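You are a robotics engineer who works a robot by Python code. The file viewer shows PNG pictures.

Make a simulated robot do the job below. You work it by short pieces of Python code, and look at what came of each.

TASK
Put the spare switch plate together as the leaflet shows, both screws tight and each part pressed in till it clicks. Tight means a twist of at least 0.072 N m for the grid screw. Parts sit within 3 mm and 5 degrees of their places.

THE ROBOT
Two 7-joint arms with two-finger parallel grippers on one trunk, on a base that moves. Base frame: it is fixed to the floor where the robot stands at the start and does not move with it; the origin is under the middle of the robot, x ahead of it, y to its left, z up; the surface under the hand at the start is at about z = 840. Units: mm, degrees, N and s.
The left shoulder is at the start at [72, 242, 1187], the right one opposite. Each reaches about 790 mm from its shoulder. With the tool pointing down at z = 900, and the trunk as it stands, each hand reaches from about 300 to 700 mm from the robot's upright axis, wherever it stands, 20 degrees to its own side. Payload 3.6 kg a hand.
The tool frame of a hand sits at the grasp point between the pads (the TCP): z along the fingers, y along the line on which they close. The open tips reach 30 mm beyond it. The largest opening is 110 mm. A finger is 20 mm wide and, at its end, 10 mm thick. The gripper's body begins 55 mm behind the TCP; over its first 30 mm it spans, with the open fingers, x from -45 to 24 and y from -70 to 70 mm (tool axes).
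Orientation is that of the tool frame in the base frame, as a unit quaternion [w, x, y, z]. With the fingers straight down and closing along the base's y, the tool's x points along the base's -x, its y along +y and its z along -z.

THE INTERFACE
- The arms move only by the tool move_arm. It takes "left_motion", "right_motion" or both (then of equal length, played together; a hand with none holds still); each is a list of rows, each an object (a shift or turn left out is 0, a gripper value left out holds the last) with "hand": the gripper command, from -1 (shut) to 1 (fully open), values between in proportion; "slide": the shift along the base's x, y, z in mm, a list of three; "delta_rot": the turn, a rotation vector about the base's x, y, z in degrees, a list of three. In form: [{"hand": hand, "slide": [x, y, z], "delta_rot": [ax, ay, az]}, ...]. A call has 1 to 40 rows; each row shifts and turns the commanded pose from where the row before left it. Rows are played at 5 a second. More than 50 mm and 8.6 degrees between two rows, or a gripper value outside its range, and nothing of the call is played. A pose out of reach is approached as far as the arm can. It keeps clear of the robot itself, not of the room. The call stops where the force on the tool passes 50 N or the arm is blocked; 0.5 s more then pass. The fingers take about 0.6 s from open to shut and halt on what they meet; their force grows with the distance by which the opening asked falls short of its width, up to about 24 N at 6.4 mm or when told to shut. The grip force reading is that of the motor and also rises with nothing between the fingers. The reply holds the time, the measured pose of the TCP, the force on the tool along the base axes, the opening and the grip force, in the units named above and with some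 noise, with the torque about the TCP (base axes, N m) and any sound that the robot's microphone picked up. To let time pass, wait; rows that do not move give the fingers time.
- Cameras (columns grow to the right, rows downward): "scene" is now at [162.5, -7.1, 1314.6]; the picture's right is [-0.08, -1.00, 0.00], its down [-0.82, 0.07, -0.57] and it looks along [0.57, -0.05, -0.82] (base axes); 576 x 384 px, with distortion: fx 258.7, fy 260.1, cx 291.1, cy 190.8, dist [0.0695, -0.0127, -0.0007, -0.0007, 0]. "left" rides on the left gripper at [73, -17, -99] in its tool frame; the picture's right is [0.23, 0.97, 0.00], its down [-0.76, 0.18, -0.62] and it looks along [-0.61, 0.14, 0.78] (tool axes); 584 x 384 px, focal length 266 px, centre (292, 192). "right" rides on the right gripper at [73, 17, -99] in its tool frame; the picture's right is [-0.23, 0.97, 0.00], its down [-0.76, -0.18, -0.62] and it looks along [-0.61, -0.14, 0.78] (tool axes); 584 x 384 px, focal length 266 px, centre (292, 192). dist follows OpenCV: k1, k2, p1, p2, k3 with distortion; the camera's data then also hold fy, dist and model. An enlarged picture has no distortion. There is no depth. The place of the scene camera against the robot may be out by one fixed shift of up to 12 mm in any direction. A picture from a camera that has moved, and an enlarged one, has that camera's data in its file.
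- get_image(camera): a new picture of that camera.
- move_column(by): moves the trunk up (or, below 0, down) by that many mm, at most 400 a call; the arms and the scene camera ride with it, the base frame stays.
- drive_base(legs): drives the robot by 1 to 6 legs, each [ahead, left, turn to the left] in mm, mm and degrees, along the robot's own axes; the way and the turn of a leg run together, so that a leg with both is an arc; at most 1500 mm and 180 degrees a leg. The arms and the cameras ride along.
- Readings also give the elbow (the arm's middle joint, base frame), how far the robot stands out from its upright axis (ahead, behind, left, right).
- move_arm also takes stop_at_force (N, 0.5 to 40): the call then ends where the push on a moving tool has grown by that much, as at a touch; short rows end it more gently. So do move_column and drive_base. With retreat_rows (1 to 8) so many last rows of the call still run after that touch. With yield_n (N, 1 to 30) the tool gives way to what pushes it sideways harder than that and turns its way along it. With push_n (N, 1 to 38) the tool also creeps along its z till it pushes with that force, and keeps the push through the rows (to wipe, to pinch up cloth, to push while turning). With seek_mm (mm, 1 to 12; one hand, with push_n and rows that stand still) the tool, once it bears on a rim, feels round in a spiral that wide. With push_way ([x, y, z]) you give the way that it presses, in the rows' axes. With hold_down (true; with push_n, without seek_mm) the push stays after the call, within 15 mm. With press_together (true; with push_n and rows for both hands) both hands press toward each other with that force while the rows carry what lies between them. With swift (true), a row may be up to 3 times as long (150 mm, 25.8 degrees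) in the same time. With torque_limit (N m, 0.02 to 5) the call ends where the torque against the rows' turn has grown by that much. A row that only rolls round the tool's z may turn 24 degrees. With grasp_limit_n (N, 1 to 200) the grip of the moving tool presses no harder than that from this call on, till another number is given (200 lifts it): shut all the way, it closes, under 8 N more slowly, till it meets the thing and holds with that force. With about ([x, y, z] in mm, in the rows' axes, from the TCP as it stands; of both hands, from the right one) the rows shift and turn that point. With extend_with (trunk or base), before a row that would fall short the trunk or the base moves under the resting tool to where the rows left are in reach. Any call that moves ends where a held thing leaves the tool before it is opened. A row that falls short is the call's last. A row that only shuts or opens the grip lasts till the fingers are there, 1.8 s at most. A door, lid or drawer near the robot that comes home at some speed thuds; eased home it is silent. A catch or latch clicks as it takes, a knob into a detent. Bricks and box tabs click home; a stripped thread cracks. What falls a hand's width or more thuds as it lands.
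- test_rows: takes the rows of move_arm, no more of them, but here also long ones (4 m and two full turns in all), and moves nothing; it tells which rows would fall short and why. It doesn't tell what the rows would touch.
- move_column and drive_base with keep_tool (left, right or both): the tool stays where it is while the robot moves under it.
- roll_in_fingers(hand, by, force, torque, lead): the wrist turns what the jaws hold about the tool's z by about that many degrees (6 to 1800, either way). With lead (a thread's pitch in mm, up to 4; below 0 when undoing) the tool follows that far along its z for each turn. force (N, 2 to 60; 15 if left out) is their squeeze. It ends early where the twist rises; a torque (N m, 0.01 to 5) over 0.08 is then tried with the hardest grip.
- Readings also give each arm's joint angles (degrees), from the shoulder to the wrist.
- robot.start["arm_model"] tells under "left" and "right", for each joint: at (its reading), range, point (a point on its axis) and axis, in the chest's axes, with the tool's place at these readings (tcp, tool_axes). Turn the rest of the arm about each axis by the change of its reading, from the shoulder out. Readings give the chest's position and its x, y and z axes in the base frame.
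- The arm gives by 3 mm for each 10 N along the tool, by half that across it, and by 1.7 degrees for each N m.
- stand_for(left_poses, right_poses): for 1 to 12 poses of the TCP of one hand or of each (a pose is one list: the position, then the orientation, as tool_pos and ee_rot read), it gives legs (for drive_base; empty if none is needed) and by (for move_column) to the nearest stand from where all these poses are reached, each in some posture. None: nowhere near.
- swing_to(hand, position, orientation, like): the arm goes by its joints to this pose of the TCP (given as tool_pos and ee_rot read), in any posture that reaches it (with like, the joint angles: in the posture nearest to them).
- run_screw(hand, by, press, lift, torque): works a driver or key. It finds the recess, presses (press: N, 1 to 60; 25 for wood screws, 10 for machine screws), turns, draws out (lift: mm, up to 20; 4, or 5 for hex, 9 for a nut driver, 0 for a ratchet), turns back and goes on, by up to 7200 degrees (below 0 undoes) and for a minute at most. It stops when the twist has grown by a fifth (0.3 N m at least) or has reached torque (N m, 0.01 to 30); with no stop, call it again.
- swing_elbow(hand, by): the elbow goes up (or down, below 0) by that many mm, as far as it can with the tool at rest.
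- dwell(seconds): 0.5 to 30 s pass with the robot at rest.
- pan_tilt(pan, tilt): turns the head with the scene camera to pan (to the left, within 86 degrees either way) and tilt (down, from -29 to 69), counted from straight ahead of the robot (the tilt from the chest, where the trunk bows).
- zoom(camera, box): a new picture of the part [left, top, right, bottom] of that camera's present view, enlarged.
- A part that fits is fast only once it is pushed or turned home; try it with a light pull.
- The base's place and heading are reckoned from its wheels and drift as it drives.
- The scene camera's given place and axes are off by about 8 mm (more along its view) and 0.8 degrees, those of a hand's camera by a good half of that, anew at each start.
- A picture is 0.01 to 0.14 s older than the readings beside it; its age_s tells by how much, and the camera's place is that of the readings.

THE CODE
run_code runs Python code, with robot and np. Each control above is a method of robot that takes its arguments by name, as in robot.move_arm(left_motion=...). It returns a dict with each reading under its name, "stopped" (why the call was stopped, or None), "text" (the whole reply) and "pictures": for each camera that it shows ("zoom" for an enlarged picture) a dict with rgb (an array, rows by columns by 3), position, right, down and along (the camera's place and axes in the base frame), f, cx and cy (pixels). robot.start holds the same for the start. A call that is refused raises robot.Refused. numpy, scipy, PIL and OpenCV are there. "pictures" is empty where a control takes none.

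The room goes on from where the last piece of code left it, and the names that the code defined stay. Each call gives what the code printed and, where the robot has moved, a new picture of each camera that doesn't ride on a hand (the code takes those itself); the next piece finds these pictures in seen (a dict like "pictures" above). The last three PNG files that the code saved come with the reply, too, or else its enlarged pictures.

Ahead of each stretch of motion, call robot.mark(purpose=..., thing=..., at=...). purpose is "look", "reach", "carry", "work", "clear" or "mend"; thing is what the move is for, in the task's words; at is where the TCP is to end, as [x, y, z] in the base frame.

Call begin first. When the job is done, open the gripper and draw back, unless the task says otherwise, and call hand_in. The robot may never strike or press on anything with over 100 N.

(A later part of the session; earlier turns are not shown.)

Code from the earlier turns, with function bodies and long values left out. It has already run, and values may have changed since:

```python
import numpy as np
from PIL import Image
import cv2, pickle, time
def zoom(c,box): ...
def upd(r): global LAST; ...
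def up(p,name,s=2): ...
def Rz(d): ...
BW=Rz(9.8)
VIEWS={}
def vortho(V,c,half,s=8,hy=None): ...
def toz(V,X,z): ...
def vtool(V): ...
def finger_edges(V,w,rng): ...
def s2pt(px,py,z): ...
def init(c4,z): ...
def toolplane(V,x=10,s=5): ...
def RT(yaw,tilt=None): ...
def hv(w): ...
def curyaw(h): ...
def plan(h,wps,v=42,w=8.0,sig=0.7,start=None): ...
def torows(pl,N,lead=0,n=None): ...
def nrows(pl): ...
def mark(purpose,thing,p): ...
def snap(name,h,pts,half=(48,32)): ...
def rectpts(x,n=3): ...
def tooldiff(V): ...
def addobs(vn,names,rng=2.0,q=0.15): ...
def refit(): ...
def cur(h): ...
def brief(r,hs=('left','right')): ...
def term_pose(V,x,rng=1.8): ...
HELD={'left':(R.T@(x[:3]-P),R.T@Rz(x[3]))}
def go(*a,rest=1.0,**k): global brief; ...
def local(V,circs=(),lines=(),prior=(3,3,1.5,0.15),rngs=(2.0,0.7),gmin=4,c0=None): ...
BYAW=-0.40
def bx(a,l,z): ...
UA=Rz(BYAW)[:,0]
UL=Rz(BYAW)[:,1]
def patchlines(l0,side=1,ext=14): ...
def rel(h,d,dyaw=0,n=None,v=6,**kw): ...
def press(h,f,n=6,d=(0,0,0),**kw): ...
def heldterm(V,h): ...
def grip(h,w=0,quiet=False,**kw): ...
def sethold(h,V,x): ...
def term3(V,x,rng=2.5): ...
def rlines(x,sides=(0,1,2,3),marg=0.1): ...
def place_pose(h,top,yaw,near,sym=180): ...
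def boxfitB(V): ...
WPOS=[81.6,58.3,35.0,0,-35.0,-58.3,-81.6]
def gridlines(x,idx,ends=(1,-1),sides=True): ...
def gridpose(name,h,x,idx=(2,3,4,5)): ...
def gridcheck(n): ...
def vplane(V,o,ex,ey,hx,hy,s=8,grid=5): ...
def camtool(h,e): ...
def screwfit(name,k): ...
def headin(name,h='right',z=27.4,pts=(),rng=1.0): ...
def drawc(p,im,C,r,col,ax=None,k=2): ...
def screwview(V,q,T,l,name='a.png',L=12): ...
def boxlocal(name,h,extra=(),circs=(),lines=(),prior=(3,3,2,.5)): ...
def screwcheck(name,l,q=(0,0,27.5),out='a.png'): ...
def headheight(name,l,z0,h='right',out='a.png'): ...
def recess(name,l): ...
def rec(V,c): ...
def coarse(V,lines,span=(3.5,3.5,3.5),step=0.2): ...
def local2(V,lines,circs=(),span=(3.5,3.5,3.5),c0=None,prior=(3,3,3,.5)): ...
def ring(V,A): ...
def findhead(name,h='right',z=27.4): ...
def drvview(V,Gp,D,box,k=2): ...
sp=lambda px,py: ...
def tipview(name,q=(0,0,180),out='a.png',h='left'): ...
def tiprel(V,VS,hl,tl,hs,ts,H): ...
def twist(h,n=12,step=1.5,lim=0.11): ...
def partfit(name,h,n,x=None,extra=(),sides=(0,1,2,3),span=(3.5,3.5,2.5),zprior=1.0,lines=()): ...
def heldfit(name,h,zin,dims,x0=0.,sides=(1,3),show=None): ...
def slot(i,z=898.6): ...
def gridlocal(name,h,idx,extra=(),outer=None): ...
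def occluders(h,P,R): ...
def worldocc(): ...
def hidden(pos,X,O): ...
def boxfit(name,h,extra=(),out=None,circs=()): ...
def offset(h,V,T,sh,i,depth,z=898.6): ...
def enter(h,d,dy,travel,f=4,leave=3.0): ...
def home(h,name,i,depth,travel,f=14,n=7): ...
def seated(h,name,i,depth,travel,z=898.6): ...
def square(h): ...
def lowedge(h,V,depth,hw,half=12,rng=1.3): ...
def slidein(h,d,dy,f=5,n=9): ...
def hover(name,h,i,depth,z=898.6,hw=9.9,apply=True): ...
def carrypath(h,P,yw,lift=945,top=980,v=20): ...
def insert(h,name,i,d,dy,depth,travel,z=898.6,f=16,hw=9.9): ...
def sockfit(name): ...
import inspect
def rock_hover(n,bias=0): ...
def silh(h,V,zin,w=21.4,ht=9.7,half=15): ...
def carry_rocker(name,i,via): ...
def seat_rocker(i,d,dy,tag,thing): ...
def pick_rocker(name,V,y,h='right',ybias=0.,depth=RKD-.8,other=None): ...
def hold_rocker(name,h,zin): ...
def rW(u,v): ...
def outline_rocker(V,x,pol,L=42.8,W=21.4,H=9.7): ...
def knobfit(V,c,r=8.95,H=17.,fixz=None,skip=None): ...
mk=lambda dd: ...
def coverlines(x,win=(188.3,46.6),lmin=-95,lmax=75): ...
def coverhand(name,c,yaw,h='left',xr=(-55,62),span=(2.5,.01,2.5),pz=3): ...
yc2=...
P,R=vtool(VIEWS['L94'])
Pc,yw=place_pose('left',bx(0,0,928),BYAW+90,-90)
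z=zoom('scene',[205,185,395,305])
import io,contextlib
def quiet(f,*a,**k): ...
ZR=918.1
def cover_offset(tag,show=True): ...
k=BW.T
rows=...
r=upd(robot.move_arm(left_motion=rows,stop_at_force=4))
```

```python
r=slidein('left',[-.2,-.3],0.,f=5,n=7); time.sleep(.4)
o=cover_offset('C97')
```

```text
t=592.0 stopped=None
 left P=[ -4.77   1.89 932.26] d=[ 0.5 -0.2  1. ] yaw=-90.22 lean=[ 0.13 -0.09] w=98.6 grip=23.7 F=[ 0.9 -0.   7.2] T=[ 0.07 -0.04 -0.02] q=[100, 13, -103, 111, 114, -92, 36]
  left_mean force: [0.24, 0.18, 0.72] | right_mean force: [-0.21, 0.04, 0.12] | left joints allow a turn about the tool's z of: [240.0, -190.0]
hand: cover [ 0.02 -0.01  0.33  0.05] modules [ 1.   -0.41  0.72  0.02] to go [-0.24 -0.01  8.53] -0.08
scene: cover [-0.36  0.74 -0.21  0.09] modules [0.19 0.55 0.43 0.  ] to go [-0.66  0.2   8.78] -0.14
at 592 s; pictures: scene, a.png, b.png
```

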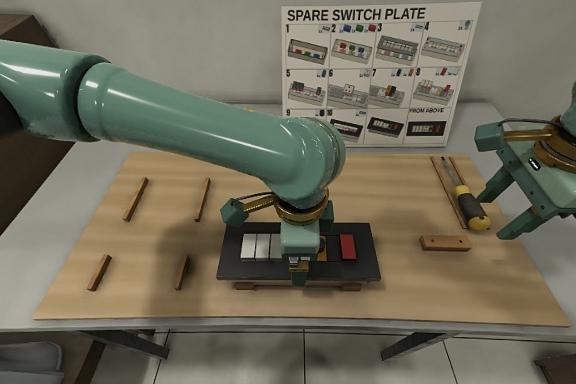

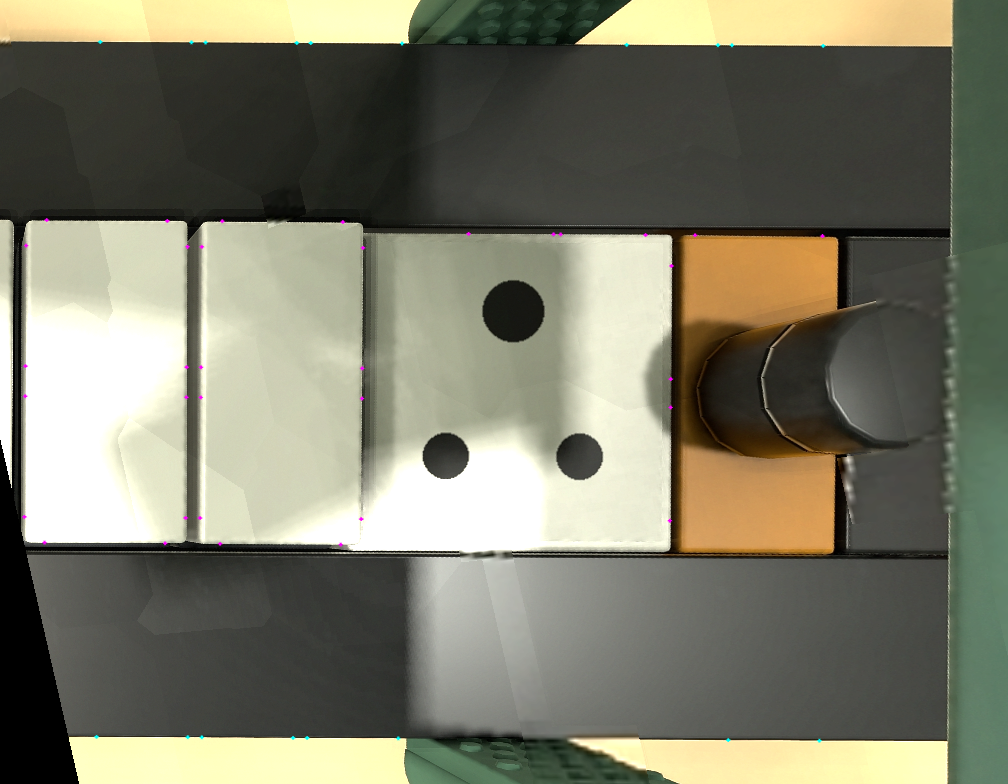

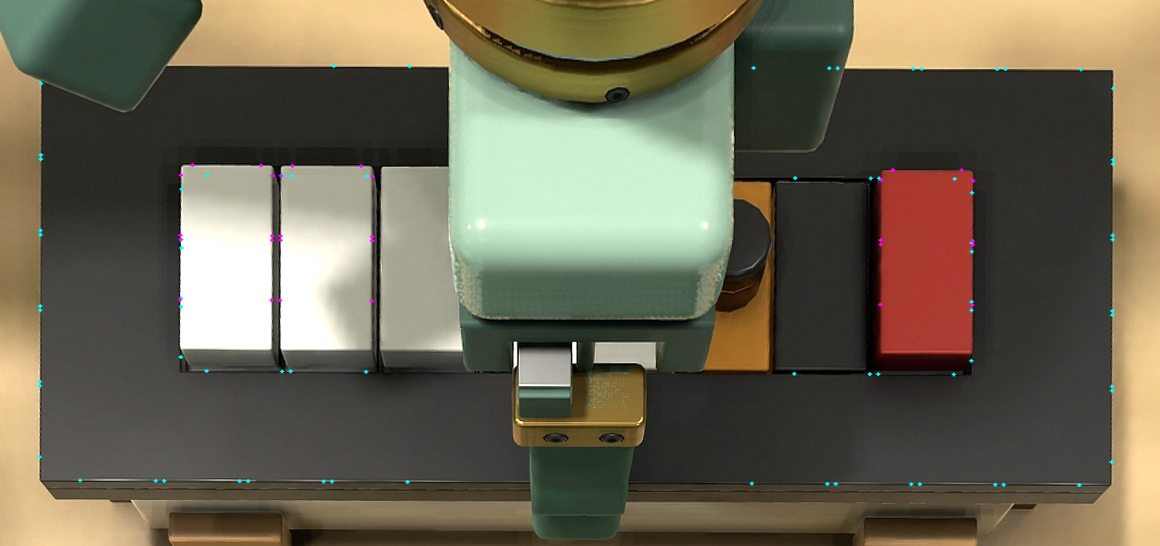

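```python
r=press('left',17,n=7); time.sleep(.5)
o=cover_offset('C98')
```

```text
t=593.8 stopped=None
 left P=[ -4.87   1.45 932.17] d=[ 0.6 -0.1  1. ] yaw=-90.23 lean=[ 0.1  -0.11] w=98.6 grip=24.3 F=[-1.4  0.8 13.8] T=[ 0.1  -0.02  0.01] q=[100, 13, -103, 111, 114, -92, 36]
  left_mean force: [0.62, 1.58, 15.04] | right_mean force: [0.07, -0.05, -0.13] | left joints allow a turn about the tool's z of: [240.0, -190.0]
hand: cover [ 0.01 -0.01  0.33  0.05] modules [ 0.98 -0.53  0.75  0.  ] to go [-0.15  0.32  8.65] -0.08
scene: cover [-0.26  0.85 -0.37  0.08] modules [0.26 0.49 0.3  0.  ] to go [-0.59  0.47  8.9 ] -0.11
at 594 s; pictures: scene, a.png, b.png
```

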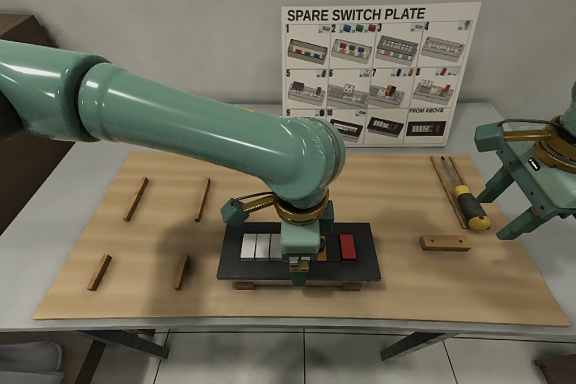

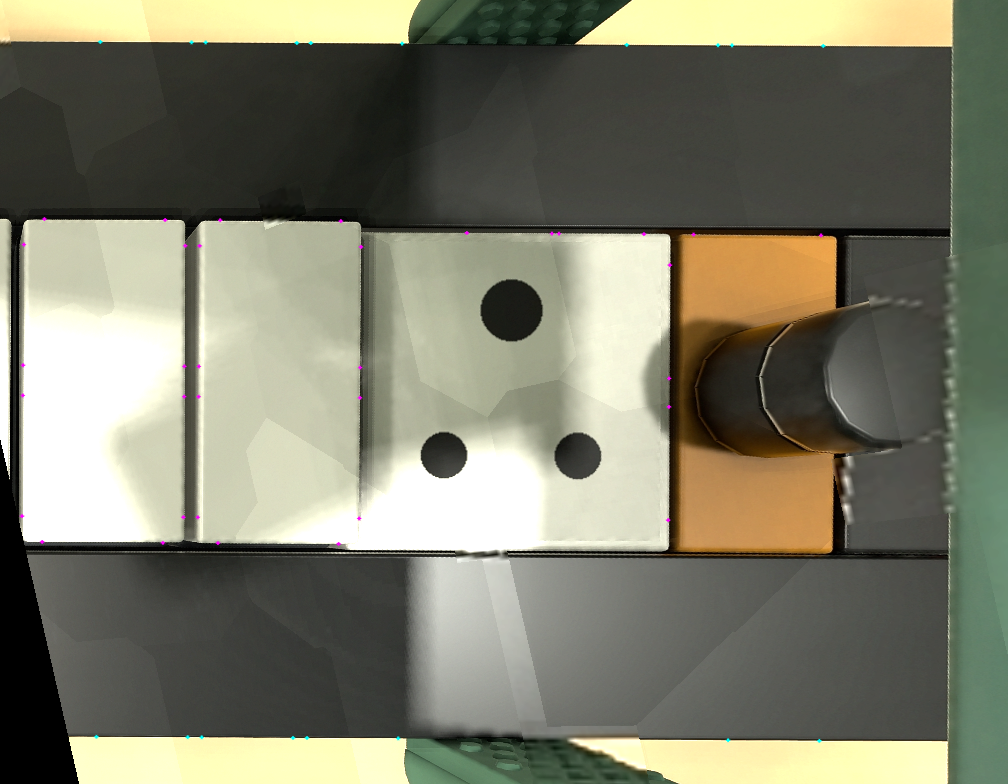

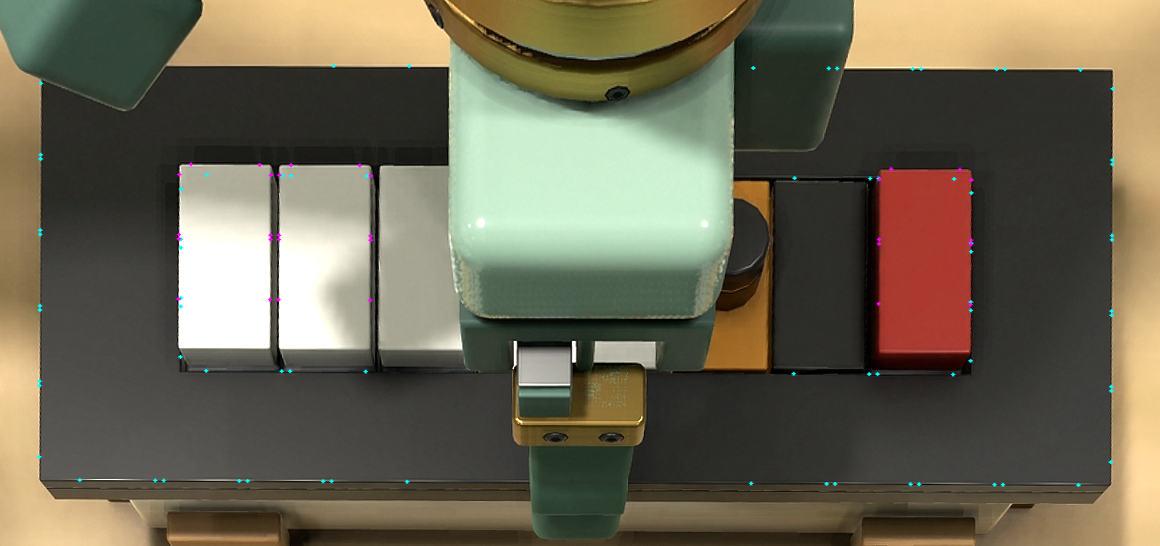

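```python
r=press('left',27,n=7); time.sleep(.5)
o=cover_offset('C99')
```

```text
t=595.6 stopped=None
 left P=[ -5.75   1.91 927.31] d=[-0.7 -2.   2.1] yaw=-90.17 lean=[-0.04 -0.25] w=99.0 grip=24.1 F=[-2.2  0.8 23.6] T=[ 0.04  0.06 -0.01] q=[99, 13, -104, 111, 113, -92, 35]
  left_mean force: [-0.72, 2.12, 22.77] | right_mean force: [-0.23, -0.1, 0.23] | left joints allow a turn about the tool's z of: [220.0, -190.0] | heard: snap
hand: cover [-0.01 -0.01  3.15  0.09] modules [ 0.2  -0.32 -0.28  0.14] to go [0.04 0.12 9.65] -0.05
scene: cover [0.48 0.81 3.6  0.02] modules [0.15 0.45 0.39 0.02] to go [-0.5   0.07  9.88] -0.09
at 596 s; pictures: scene, a.png, b.png
```

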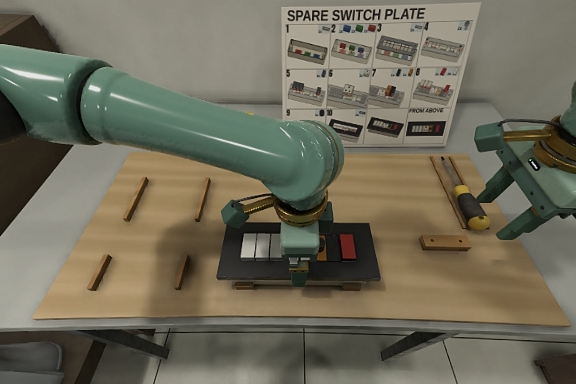

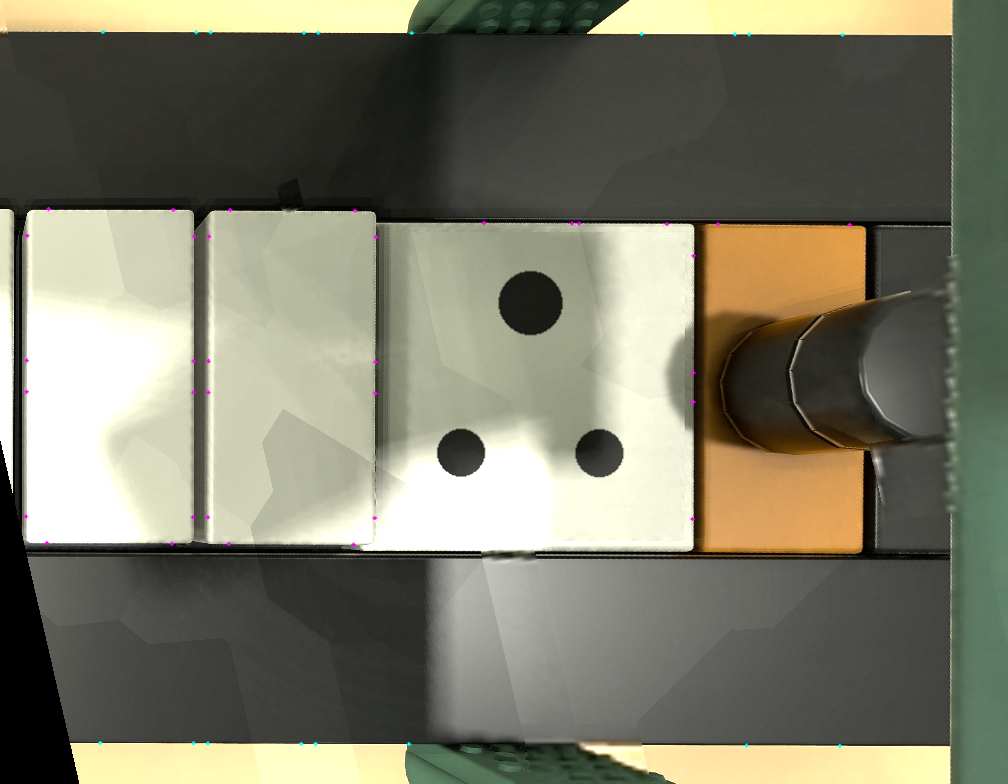

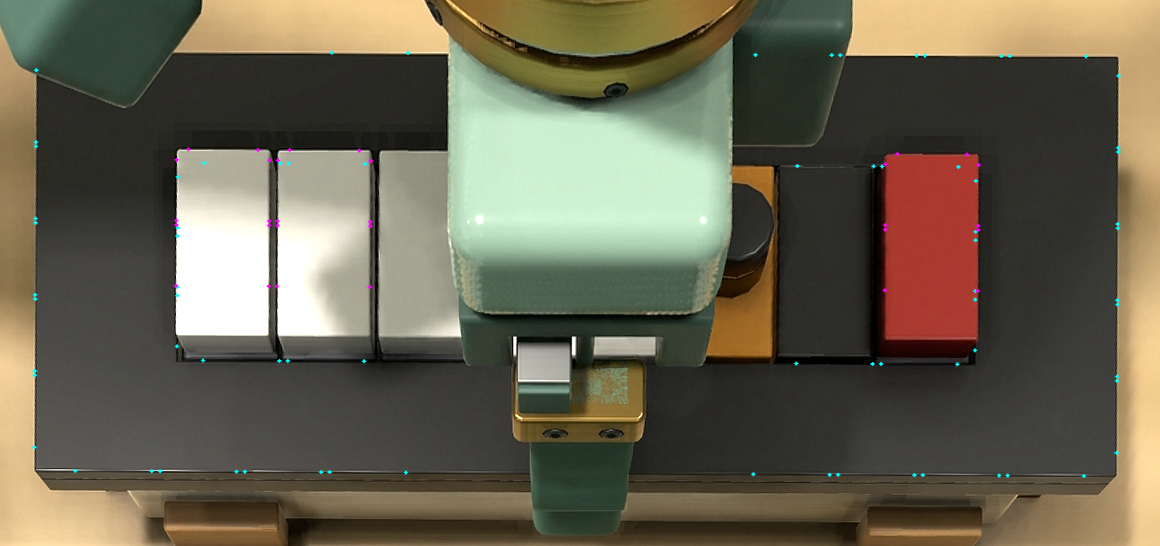

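```python
r=robot.get_image(camera='left'); print({k:v for k,v in r.items() if 'force' in k})
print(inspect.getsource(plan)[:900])
```

```text
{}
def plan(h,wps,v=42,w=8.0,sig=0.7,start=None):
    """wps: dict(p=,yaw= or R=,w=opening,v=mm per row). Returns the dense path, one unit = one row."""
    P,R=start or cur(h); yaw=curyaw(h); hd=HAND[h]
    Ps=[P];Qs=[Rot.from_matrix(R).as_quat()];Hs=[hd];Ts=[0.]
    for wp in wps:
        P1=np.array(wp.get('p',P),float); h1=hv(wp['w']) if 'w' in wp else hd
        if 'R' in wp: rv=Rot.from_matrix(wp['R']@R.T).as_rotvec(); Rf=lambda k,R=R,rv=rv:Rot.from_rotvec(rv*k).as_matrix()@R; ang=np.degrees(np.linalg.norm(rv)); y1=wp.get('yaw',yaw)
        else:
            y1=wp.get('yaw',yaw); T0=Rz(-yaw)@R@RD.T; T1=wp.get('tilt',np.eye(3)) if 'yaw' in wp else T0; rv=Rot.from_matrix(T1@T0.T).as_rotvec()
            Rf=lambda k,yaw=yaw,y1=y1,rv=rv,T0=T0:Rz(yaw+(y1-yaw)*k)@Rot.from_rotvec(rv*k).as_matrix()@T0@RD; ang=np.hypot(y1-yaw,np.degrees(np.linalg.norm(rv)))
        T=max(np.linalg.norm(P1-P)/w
at 596 s; pictures: none, as the robot has not moved
```

```python
r=upd(robot.dwell(seconds=0.5)); brief(r,['left']); Fz=r['left_force'][2] if 'left_force' in r else None; print(Fz,[k for k in r if k.startswith('left')])
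```

```text
t=596.1 stopped=None
 left P=[ -5.69   1.9  927.23] d=[-0.8 -2.   2.2] yaw=-90.17 lean=[ 0.   -0.25] w=98.3 grip=23.9 F=[-1.3  1.4 24. ] T=[ 0.01  0.06 -0.02] q=[99, 13, -104, 111, 113, -92, 35]
  left_mean force: [-1.0, 1.71, 23.06] | right_mean force: [0.0, -0.23, 0.08]
None ['left_tool_pos', 'left_ee_rot', 'left_wrist_force', 'left_mean force', 'left_wrist_torque', 'left_width', 'left_finger_force', 'left_joint angles', 'left_elbow']
at 596 s; pictures: scene
```

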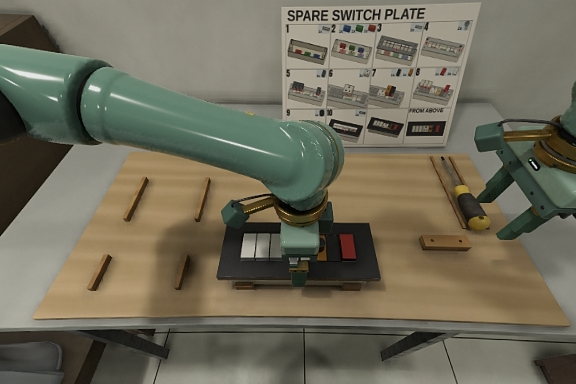

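```python
mark('work','cover plate',cur('left')[0]+[0,0,.5])
z0=cur('left')[0][2]
r=upd(robot.move_arm(left_motion=[{'slide':[0,0,2.0]}]*3+[{}]*3)); brief(r,['left'])
for i in range(5):
    F=r['left_mean force'][2]
    if F<-1.8 or cur('left')[0][2]-z0>3: break
    st=float(np.clip((F+2.6)*.3,.5,3))
    r=upd(robot.move_arm(left_motion=[{'slide':[0,0,st]}]+[{}]*3)); print('step',round(st,1)); brief(r,['left'])
o=cover_offset('C100')
```

```text
t=597.3 stopped=None
 left P=[ -5.7    1.9  927.32] d=[-0.7 -2.   2.1] yaw=-90.17 lean=[-0.01 -0.25] w=98.3 grip=24.3 F=[-1.1 -1.   7.3] T=[-0.06 -0.02 -0.03] q=[99, 13, -104, 111, 113, -92, 36]
  left_mean force: [-1.35, -0.58, 7.92] | right_mean force: [-0.09, 0.06, -0.39] | left joints allow a turn about the tool's z of: [240.0, -190.0]
step 3.0
t=598.2 stopped=None
 left P=[ -5.63   2.02 927.32] d=[-0.8 -2.1  2.2] yaw=-90.17 lean=[-0.01 -0.25] w=98.3 grip=24.0 F=[-1.4 -2.2  0.6] T=[-0.1  -0.06  0.02] q=[99, 13, -104, 111, 113, -92, 36]
  left_mean force: [-1.93, -2.15, 0.33] | right_mean force: [0.01, 0.01, 0.21] | left joints allow a turn about the tool's z of: [240.0, -190.0]
step 0.9
t=599.1 stopped=None
 left P=[ -5.58   2.04 927.31] d=[-0.7 -2.   2.2] yaw=-90.17 lean=[-0.04 -0.25] w=98.3 grip=24.4 F=[-2.2 -2.4 -2. ] T=[-0.09 -0.08 -0.02] q=[99, 13, -104, 111, 113, -92, 36]
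  left_mean force: [-1.57, -2.17, -2.02] | right_mean force: [-0.04, 0.13, -0.32] | left joints allow a turn about the tool's z of: [240.0, -190.0]
hand: cover [-0.02 -0.01  3.19  0.09] modules [ 0.37 -0.19 -0.25  0.14] to go [0.05 0.12 9.65] -0.04
scene: cover [0.51 0.8  3.65 0.02] modules [0.42 0.57 0.41 0.01] to go [-0.42  0.07  9.86] -0.11
at 599 s; pictures: scene, a.png, b.png
```

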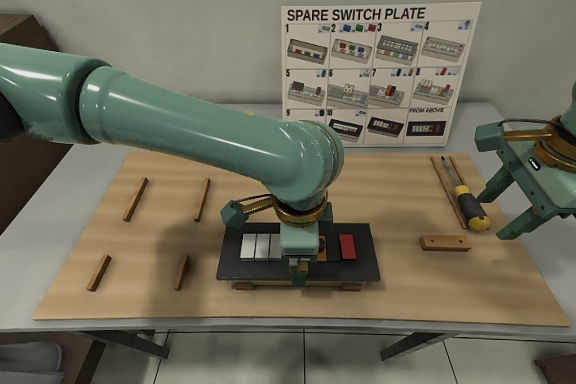

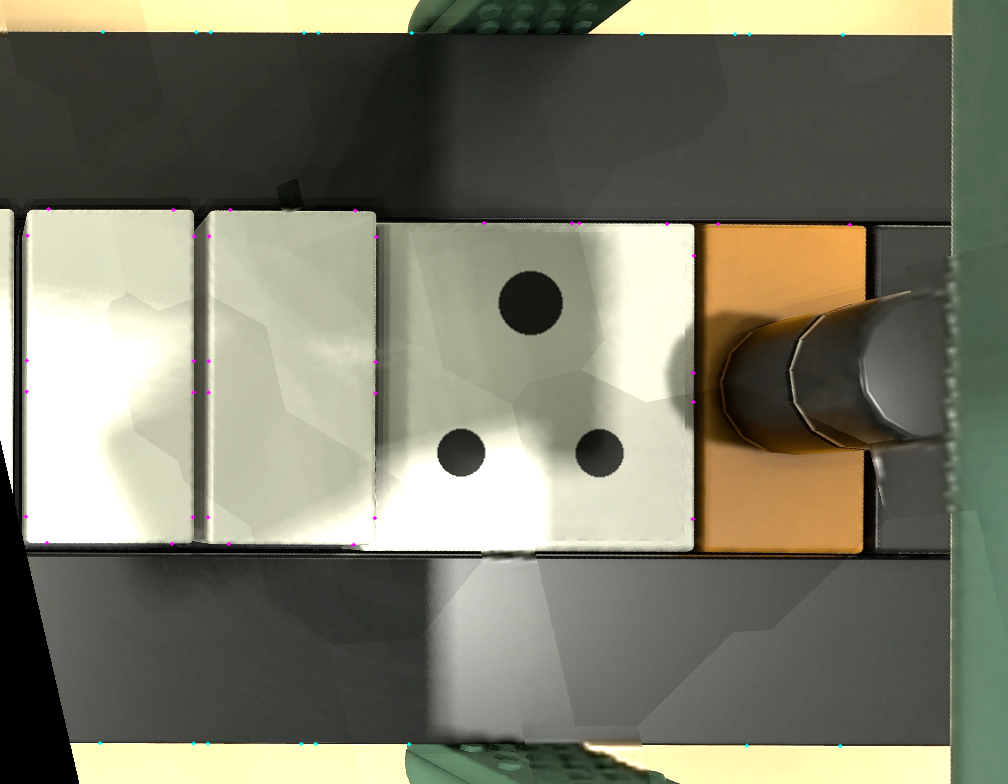

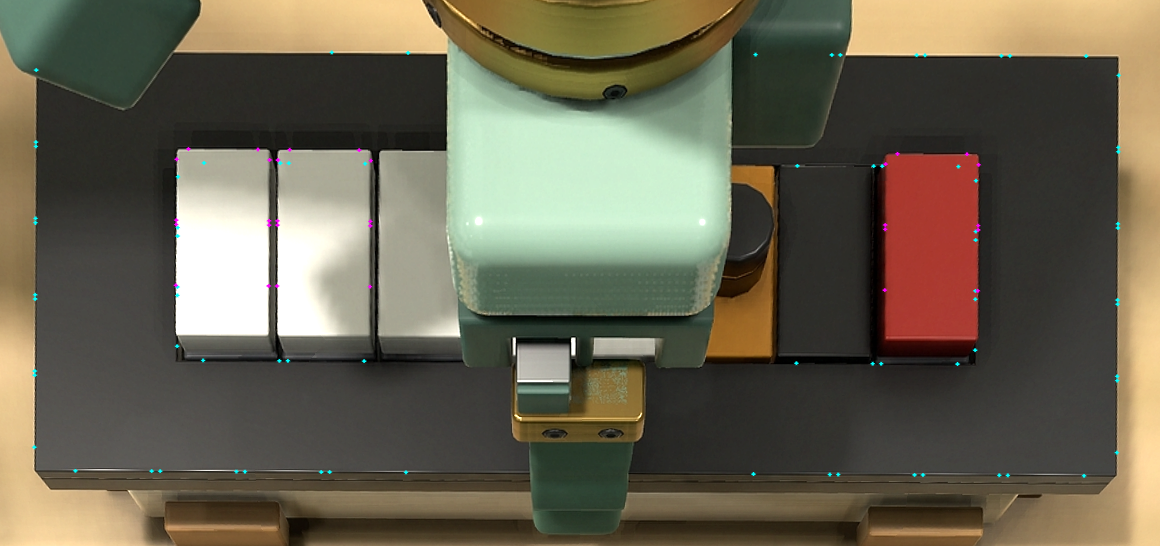

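```python
P=cur('left')[0]
mark('clear','cover plate',[30,300,1000])
grip('left',110,quiet=True)
go(left=[dict(p=P+[0,0,30],v=12),dict(p=P+[0,0,66],v=20),dict(p=[30,300,1000])])
z1=zoom('scene',[208,200,392,310]); z2=zoom('scene',[362,102,452,146]); z3=zoom('scene',[405,145,520,260])
up(z1,'a.png'); up(z2,'b.png'); up(z3,'c.png',1)
```

```text
t=599.7 stopped=None
 left P=[ -4.43   4.55 929.13] d=[ 0.1 -2.1  0.8] yaw=-90.15 lean=[-0.02 -0.26] w=109.9 grip=0.1 F=[-0.3  0.   0. ] T=[-0.01 -0.   -0.01] q=[99, 13, -104, 111, 113, -92, 35]
  left_mean force: [-0.58, -1.28, -0.75] | right_mean force: [0.02, 0.05, 0.02] | left joints allow a turn about the tool's z of: [240.0, -190.0]
t=603.0 stopped=None
 left P=[ 27.43 297.56 999.68] d=[0.5 0.2 0.3] yaw=-90.27 lean=[-0.12 -0.32] w=109.9 grip=0.1 F=[ 0.6  0.1 -0.1] T=[-0.01  0.03 -0.01] q=[108, 67, -100, 123, 125, -104, -2]
  left joints allow a turn about the tool's z of: [180.0, -180.0]
at 603 s; pictures: scene, a.png, b.png, c.png
```

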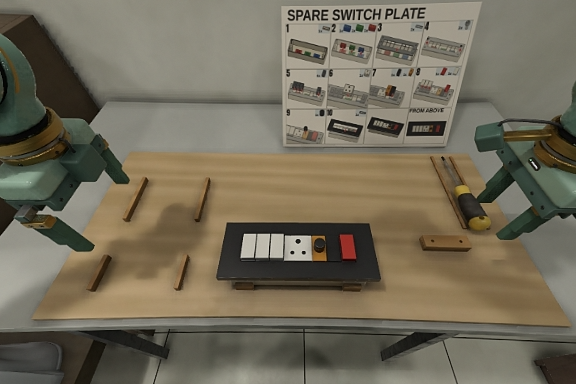

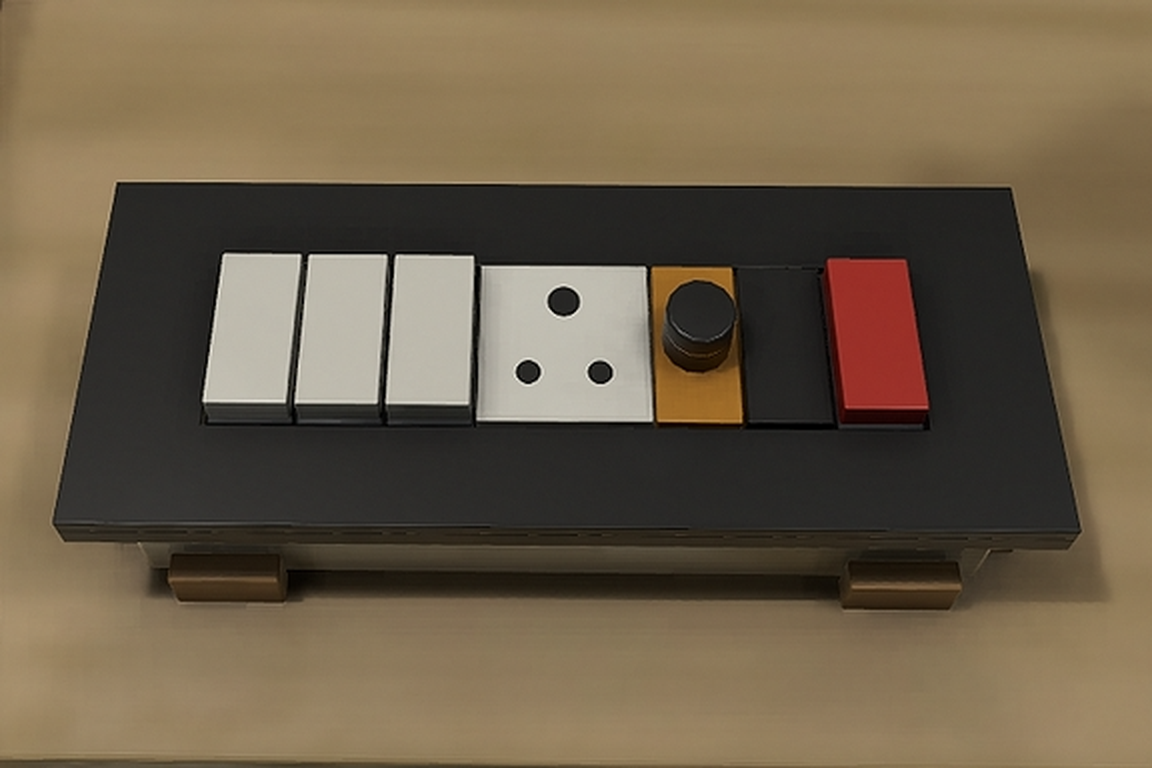

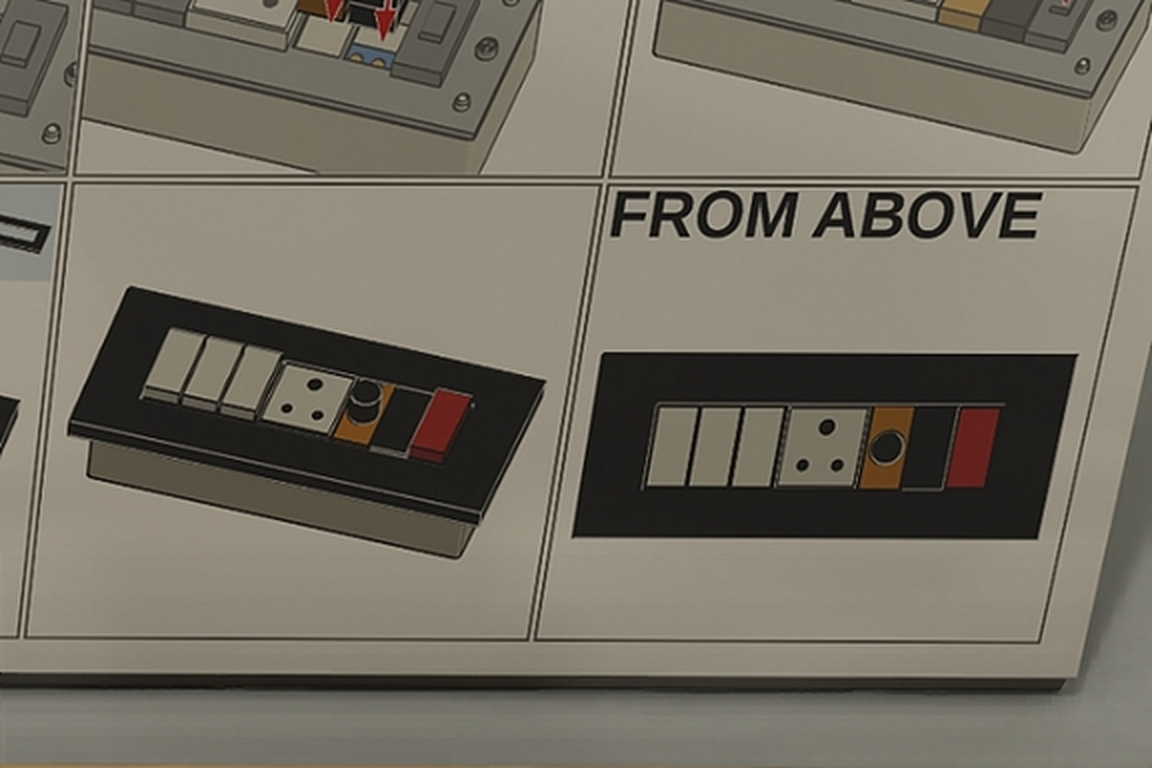

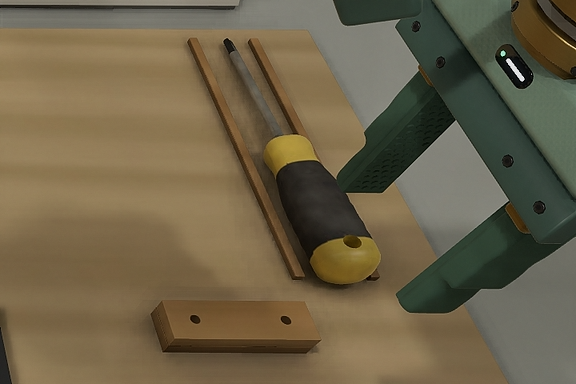

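Request:
hand_in()

```text
Handed in.
```

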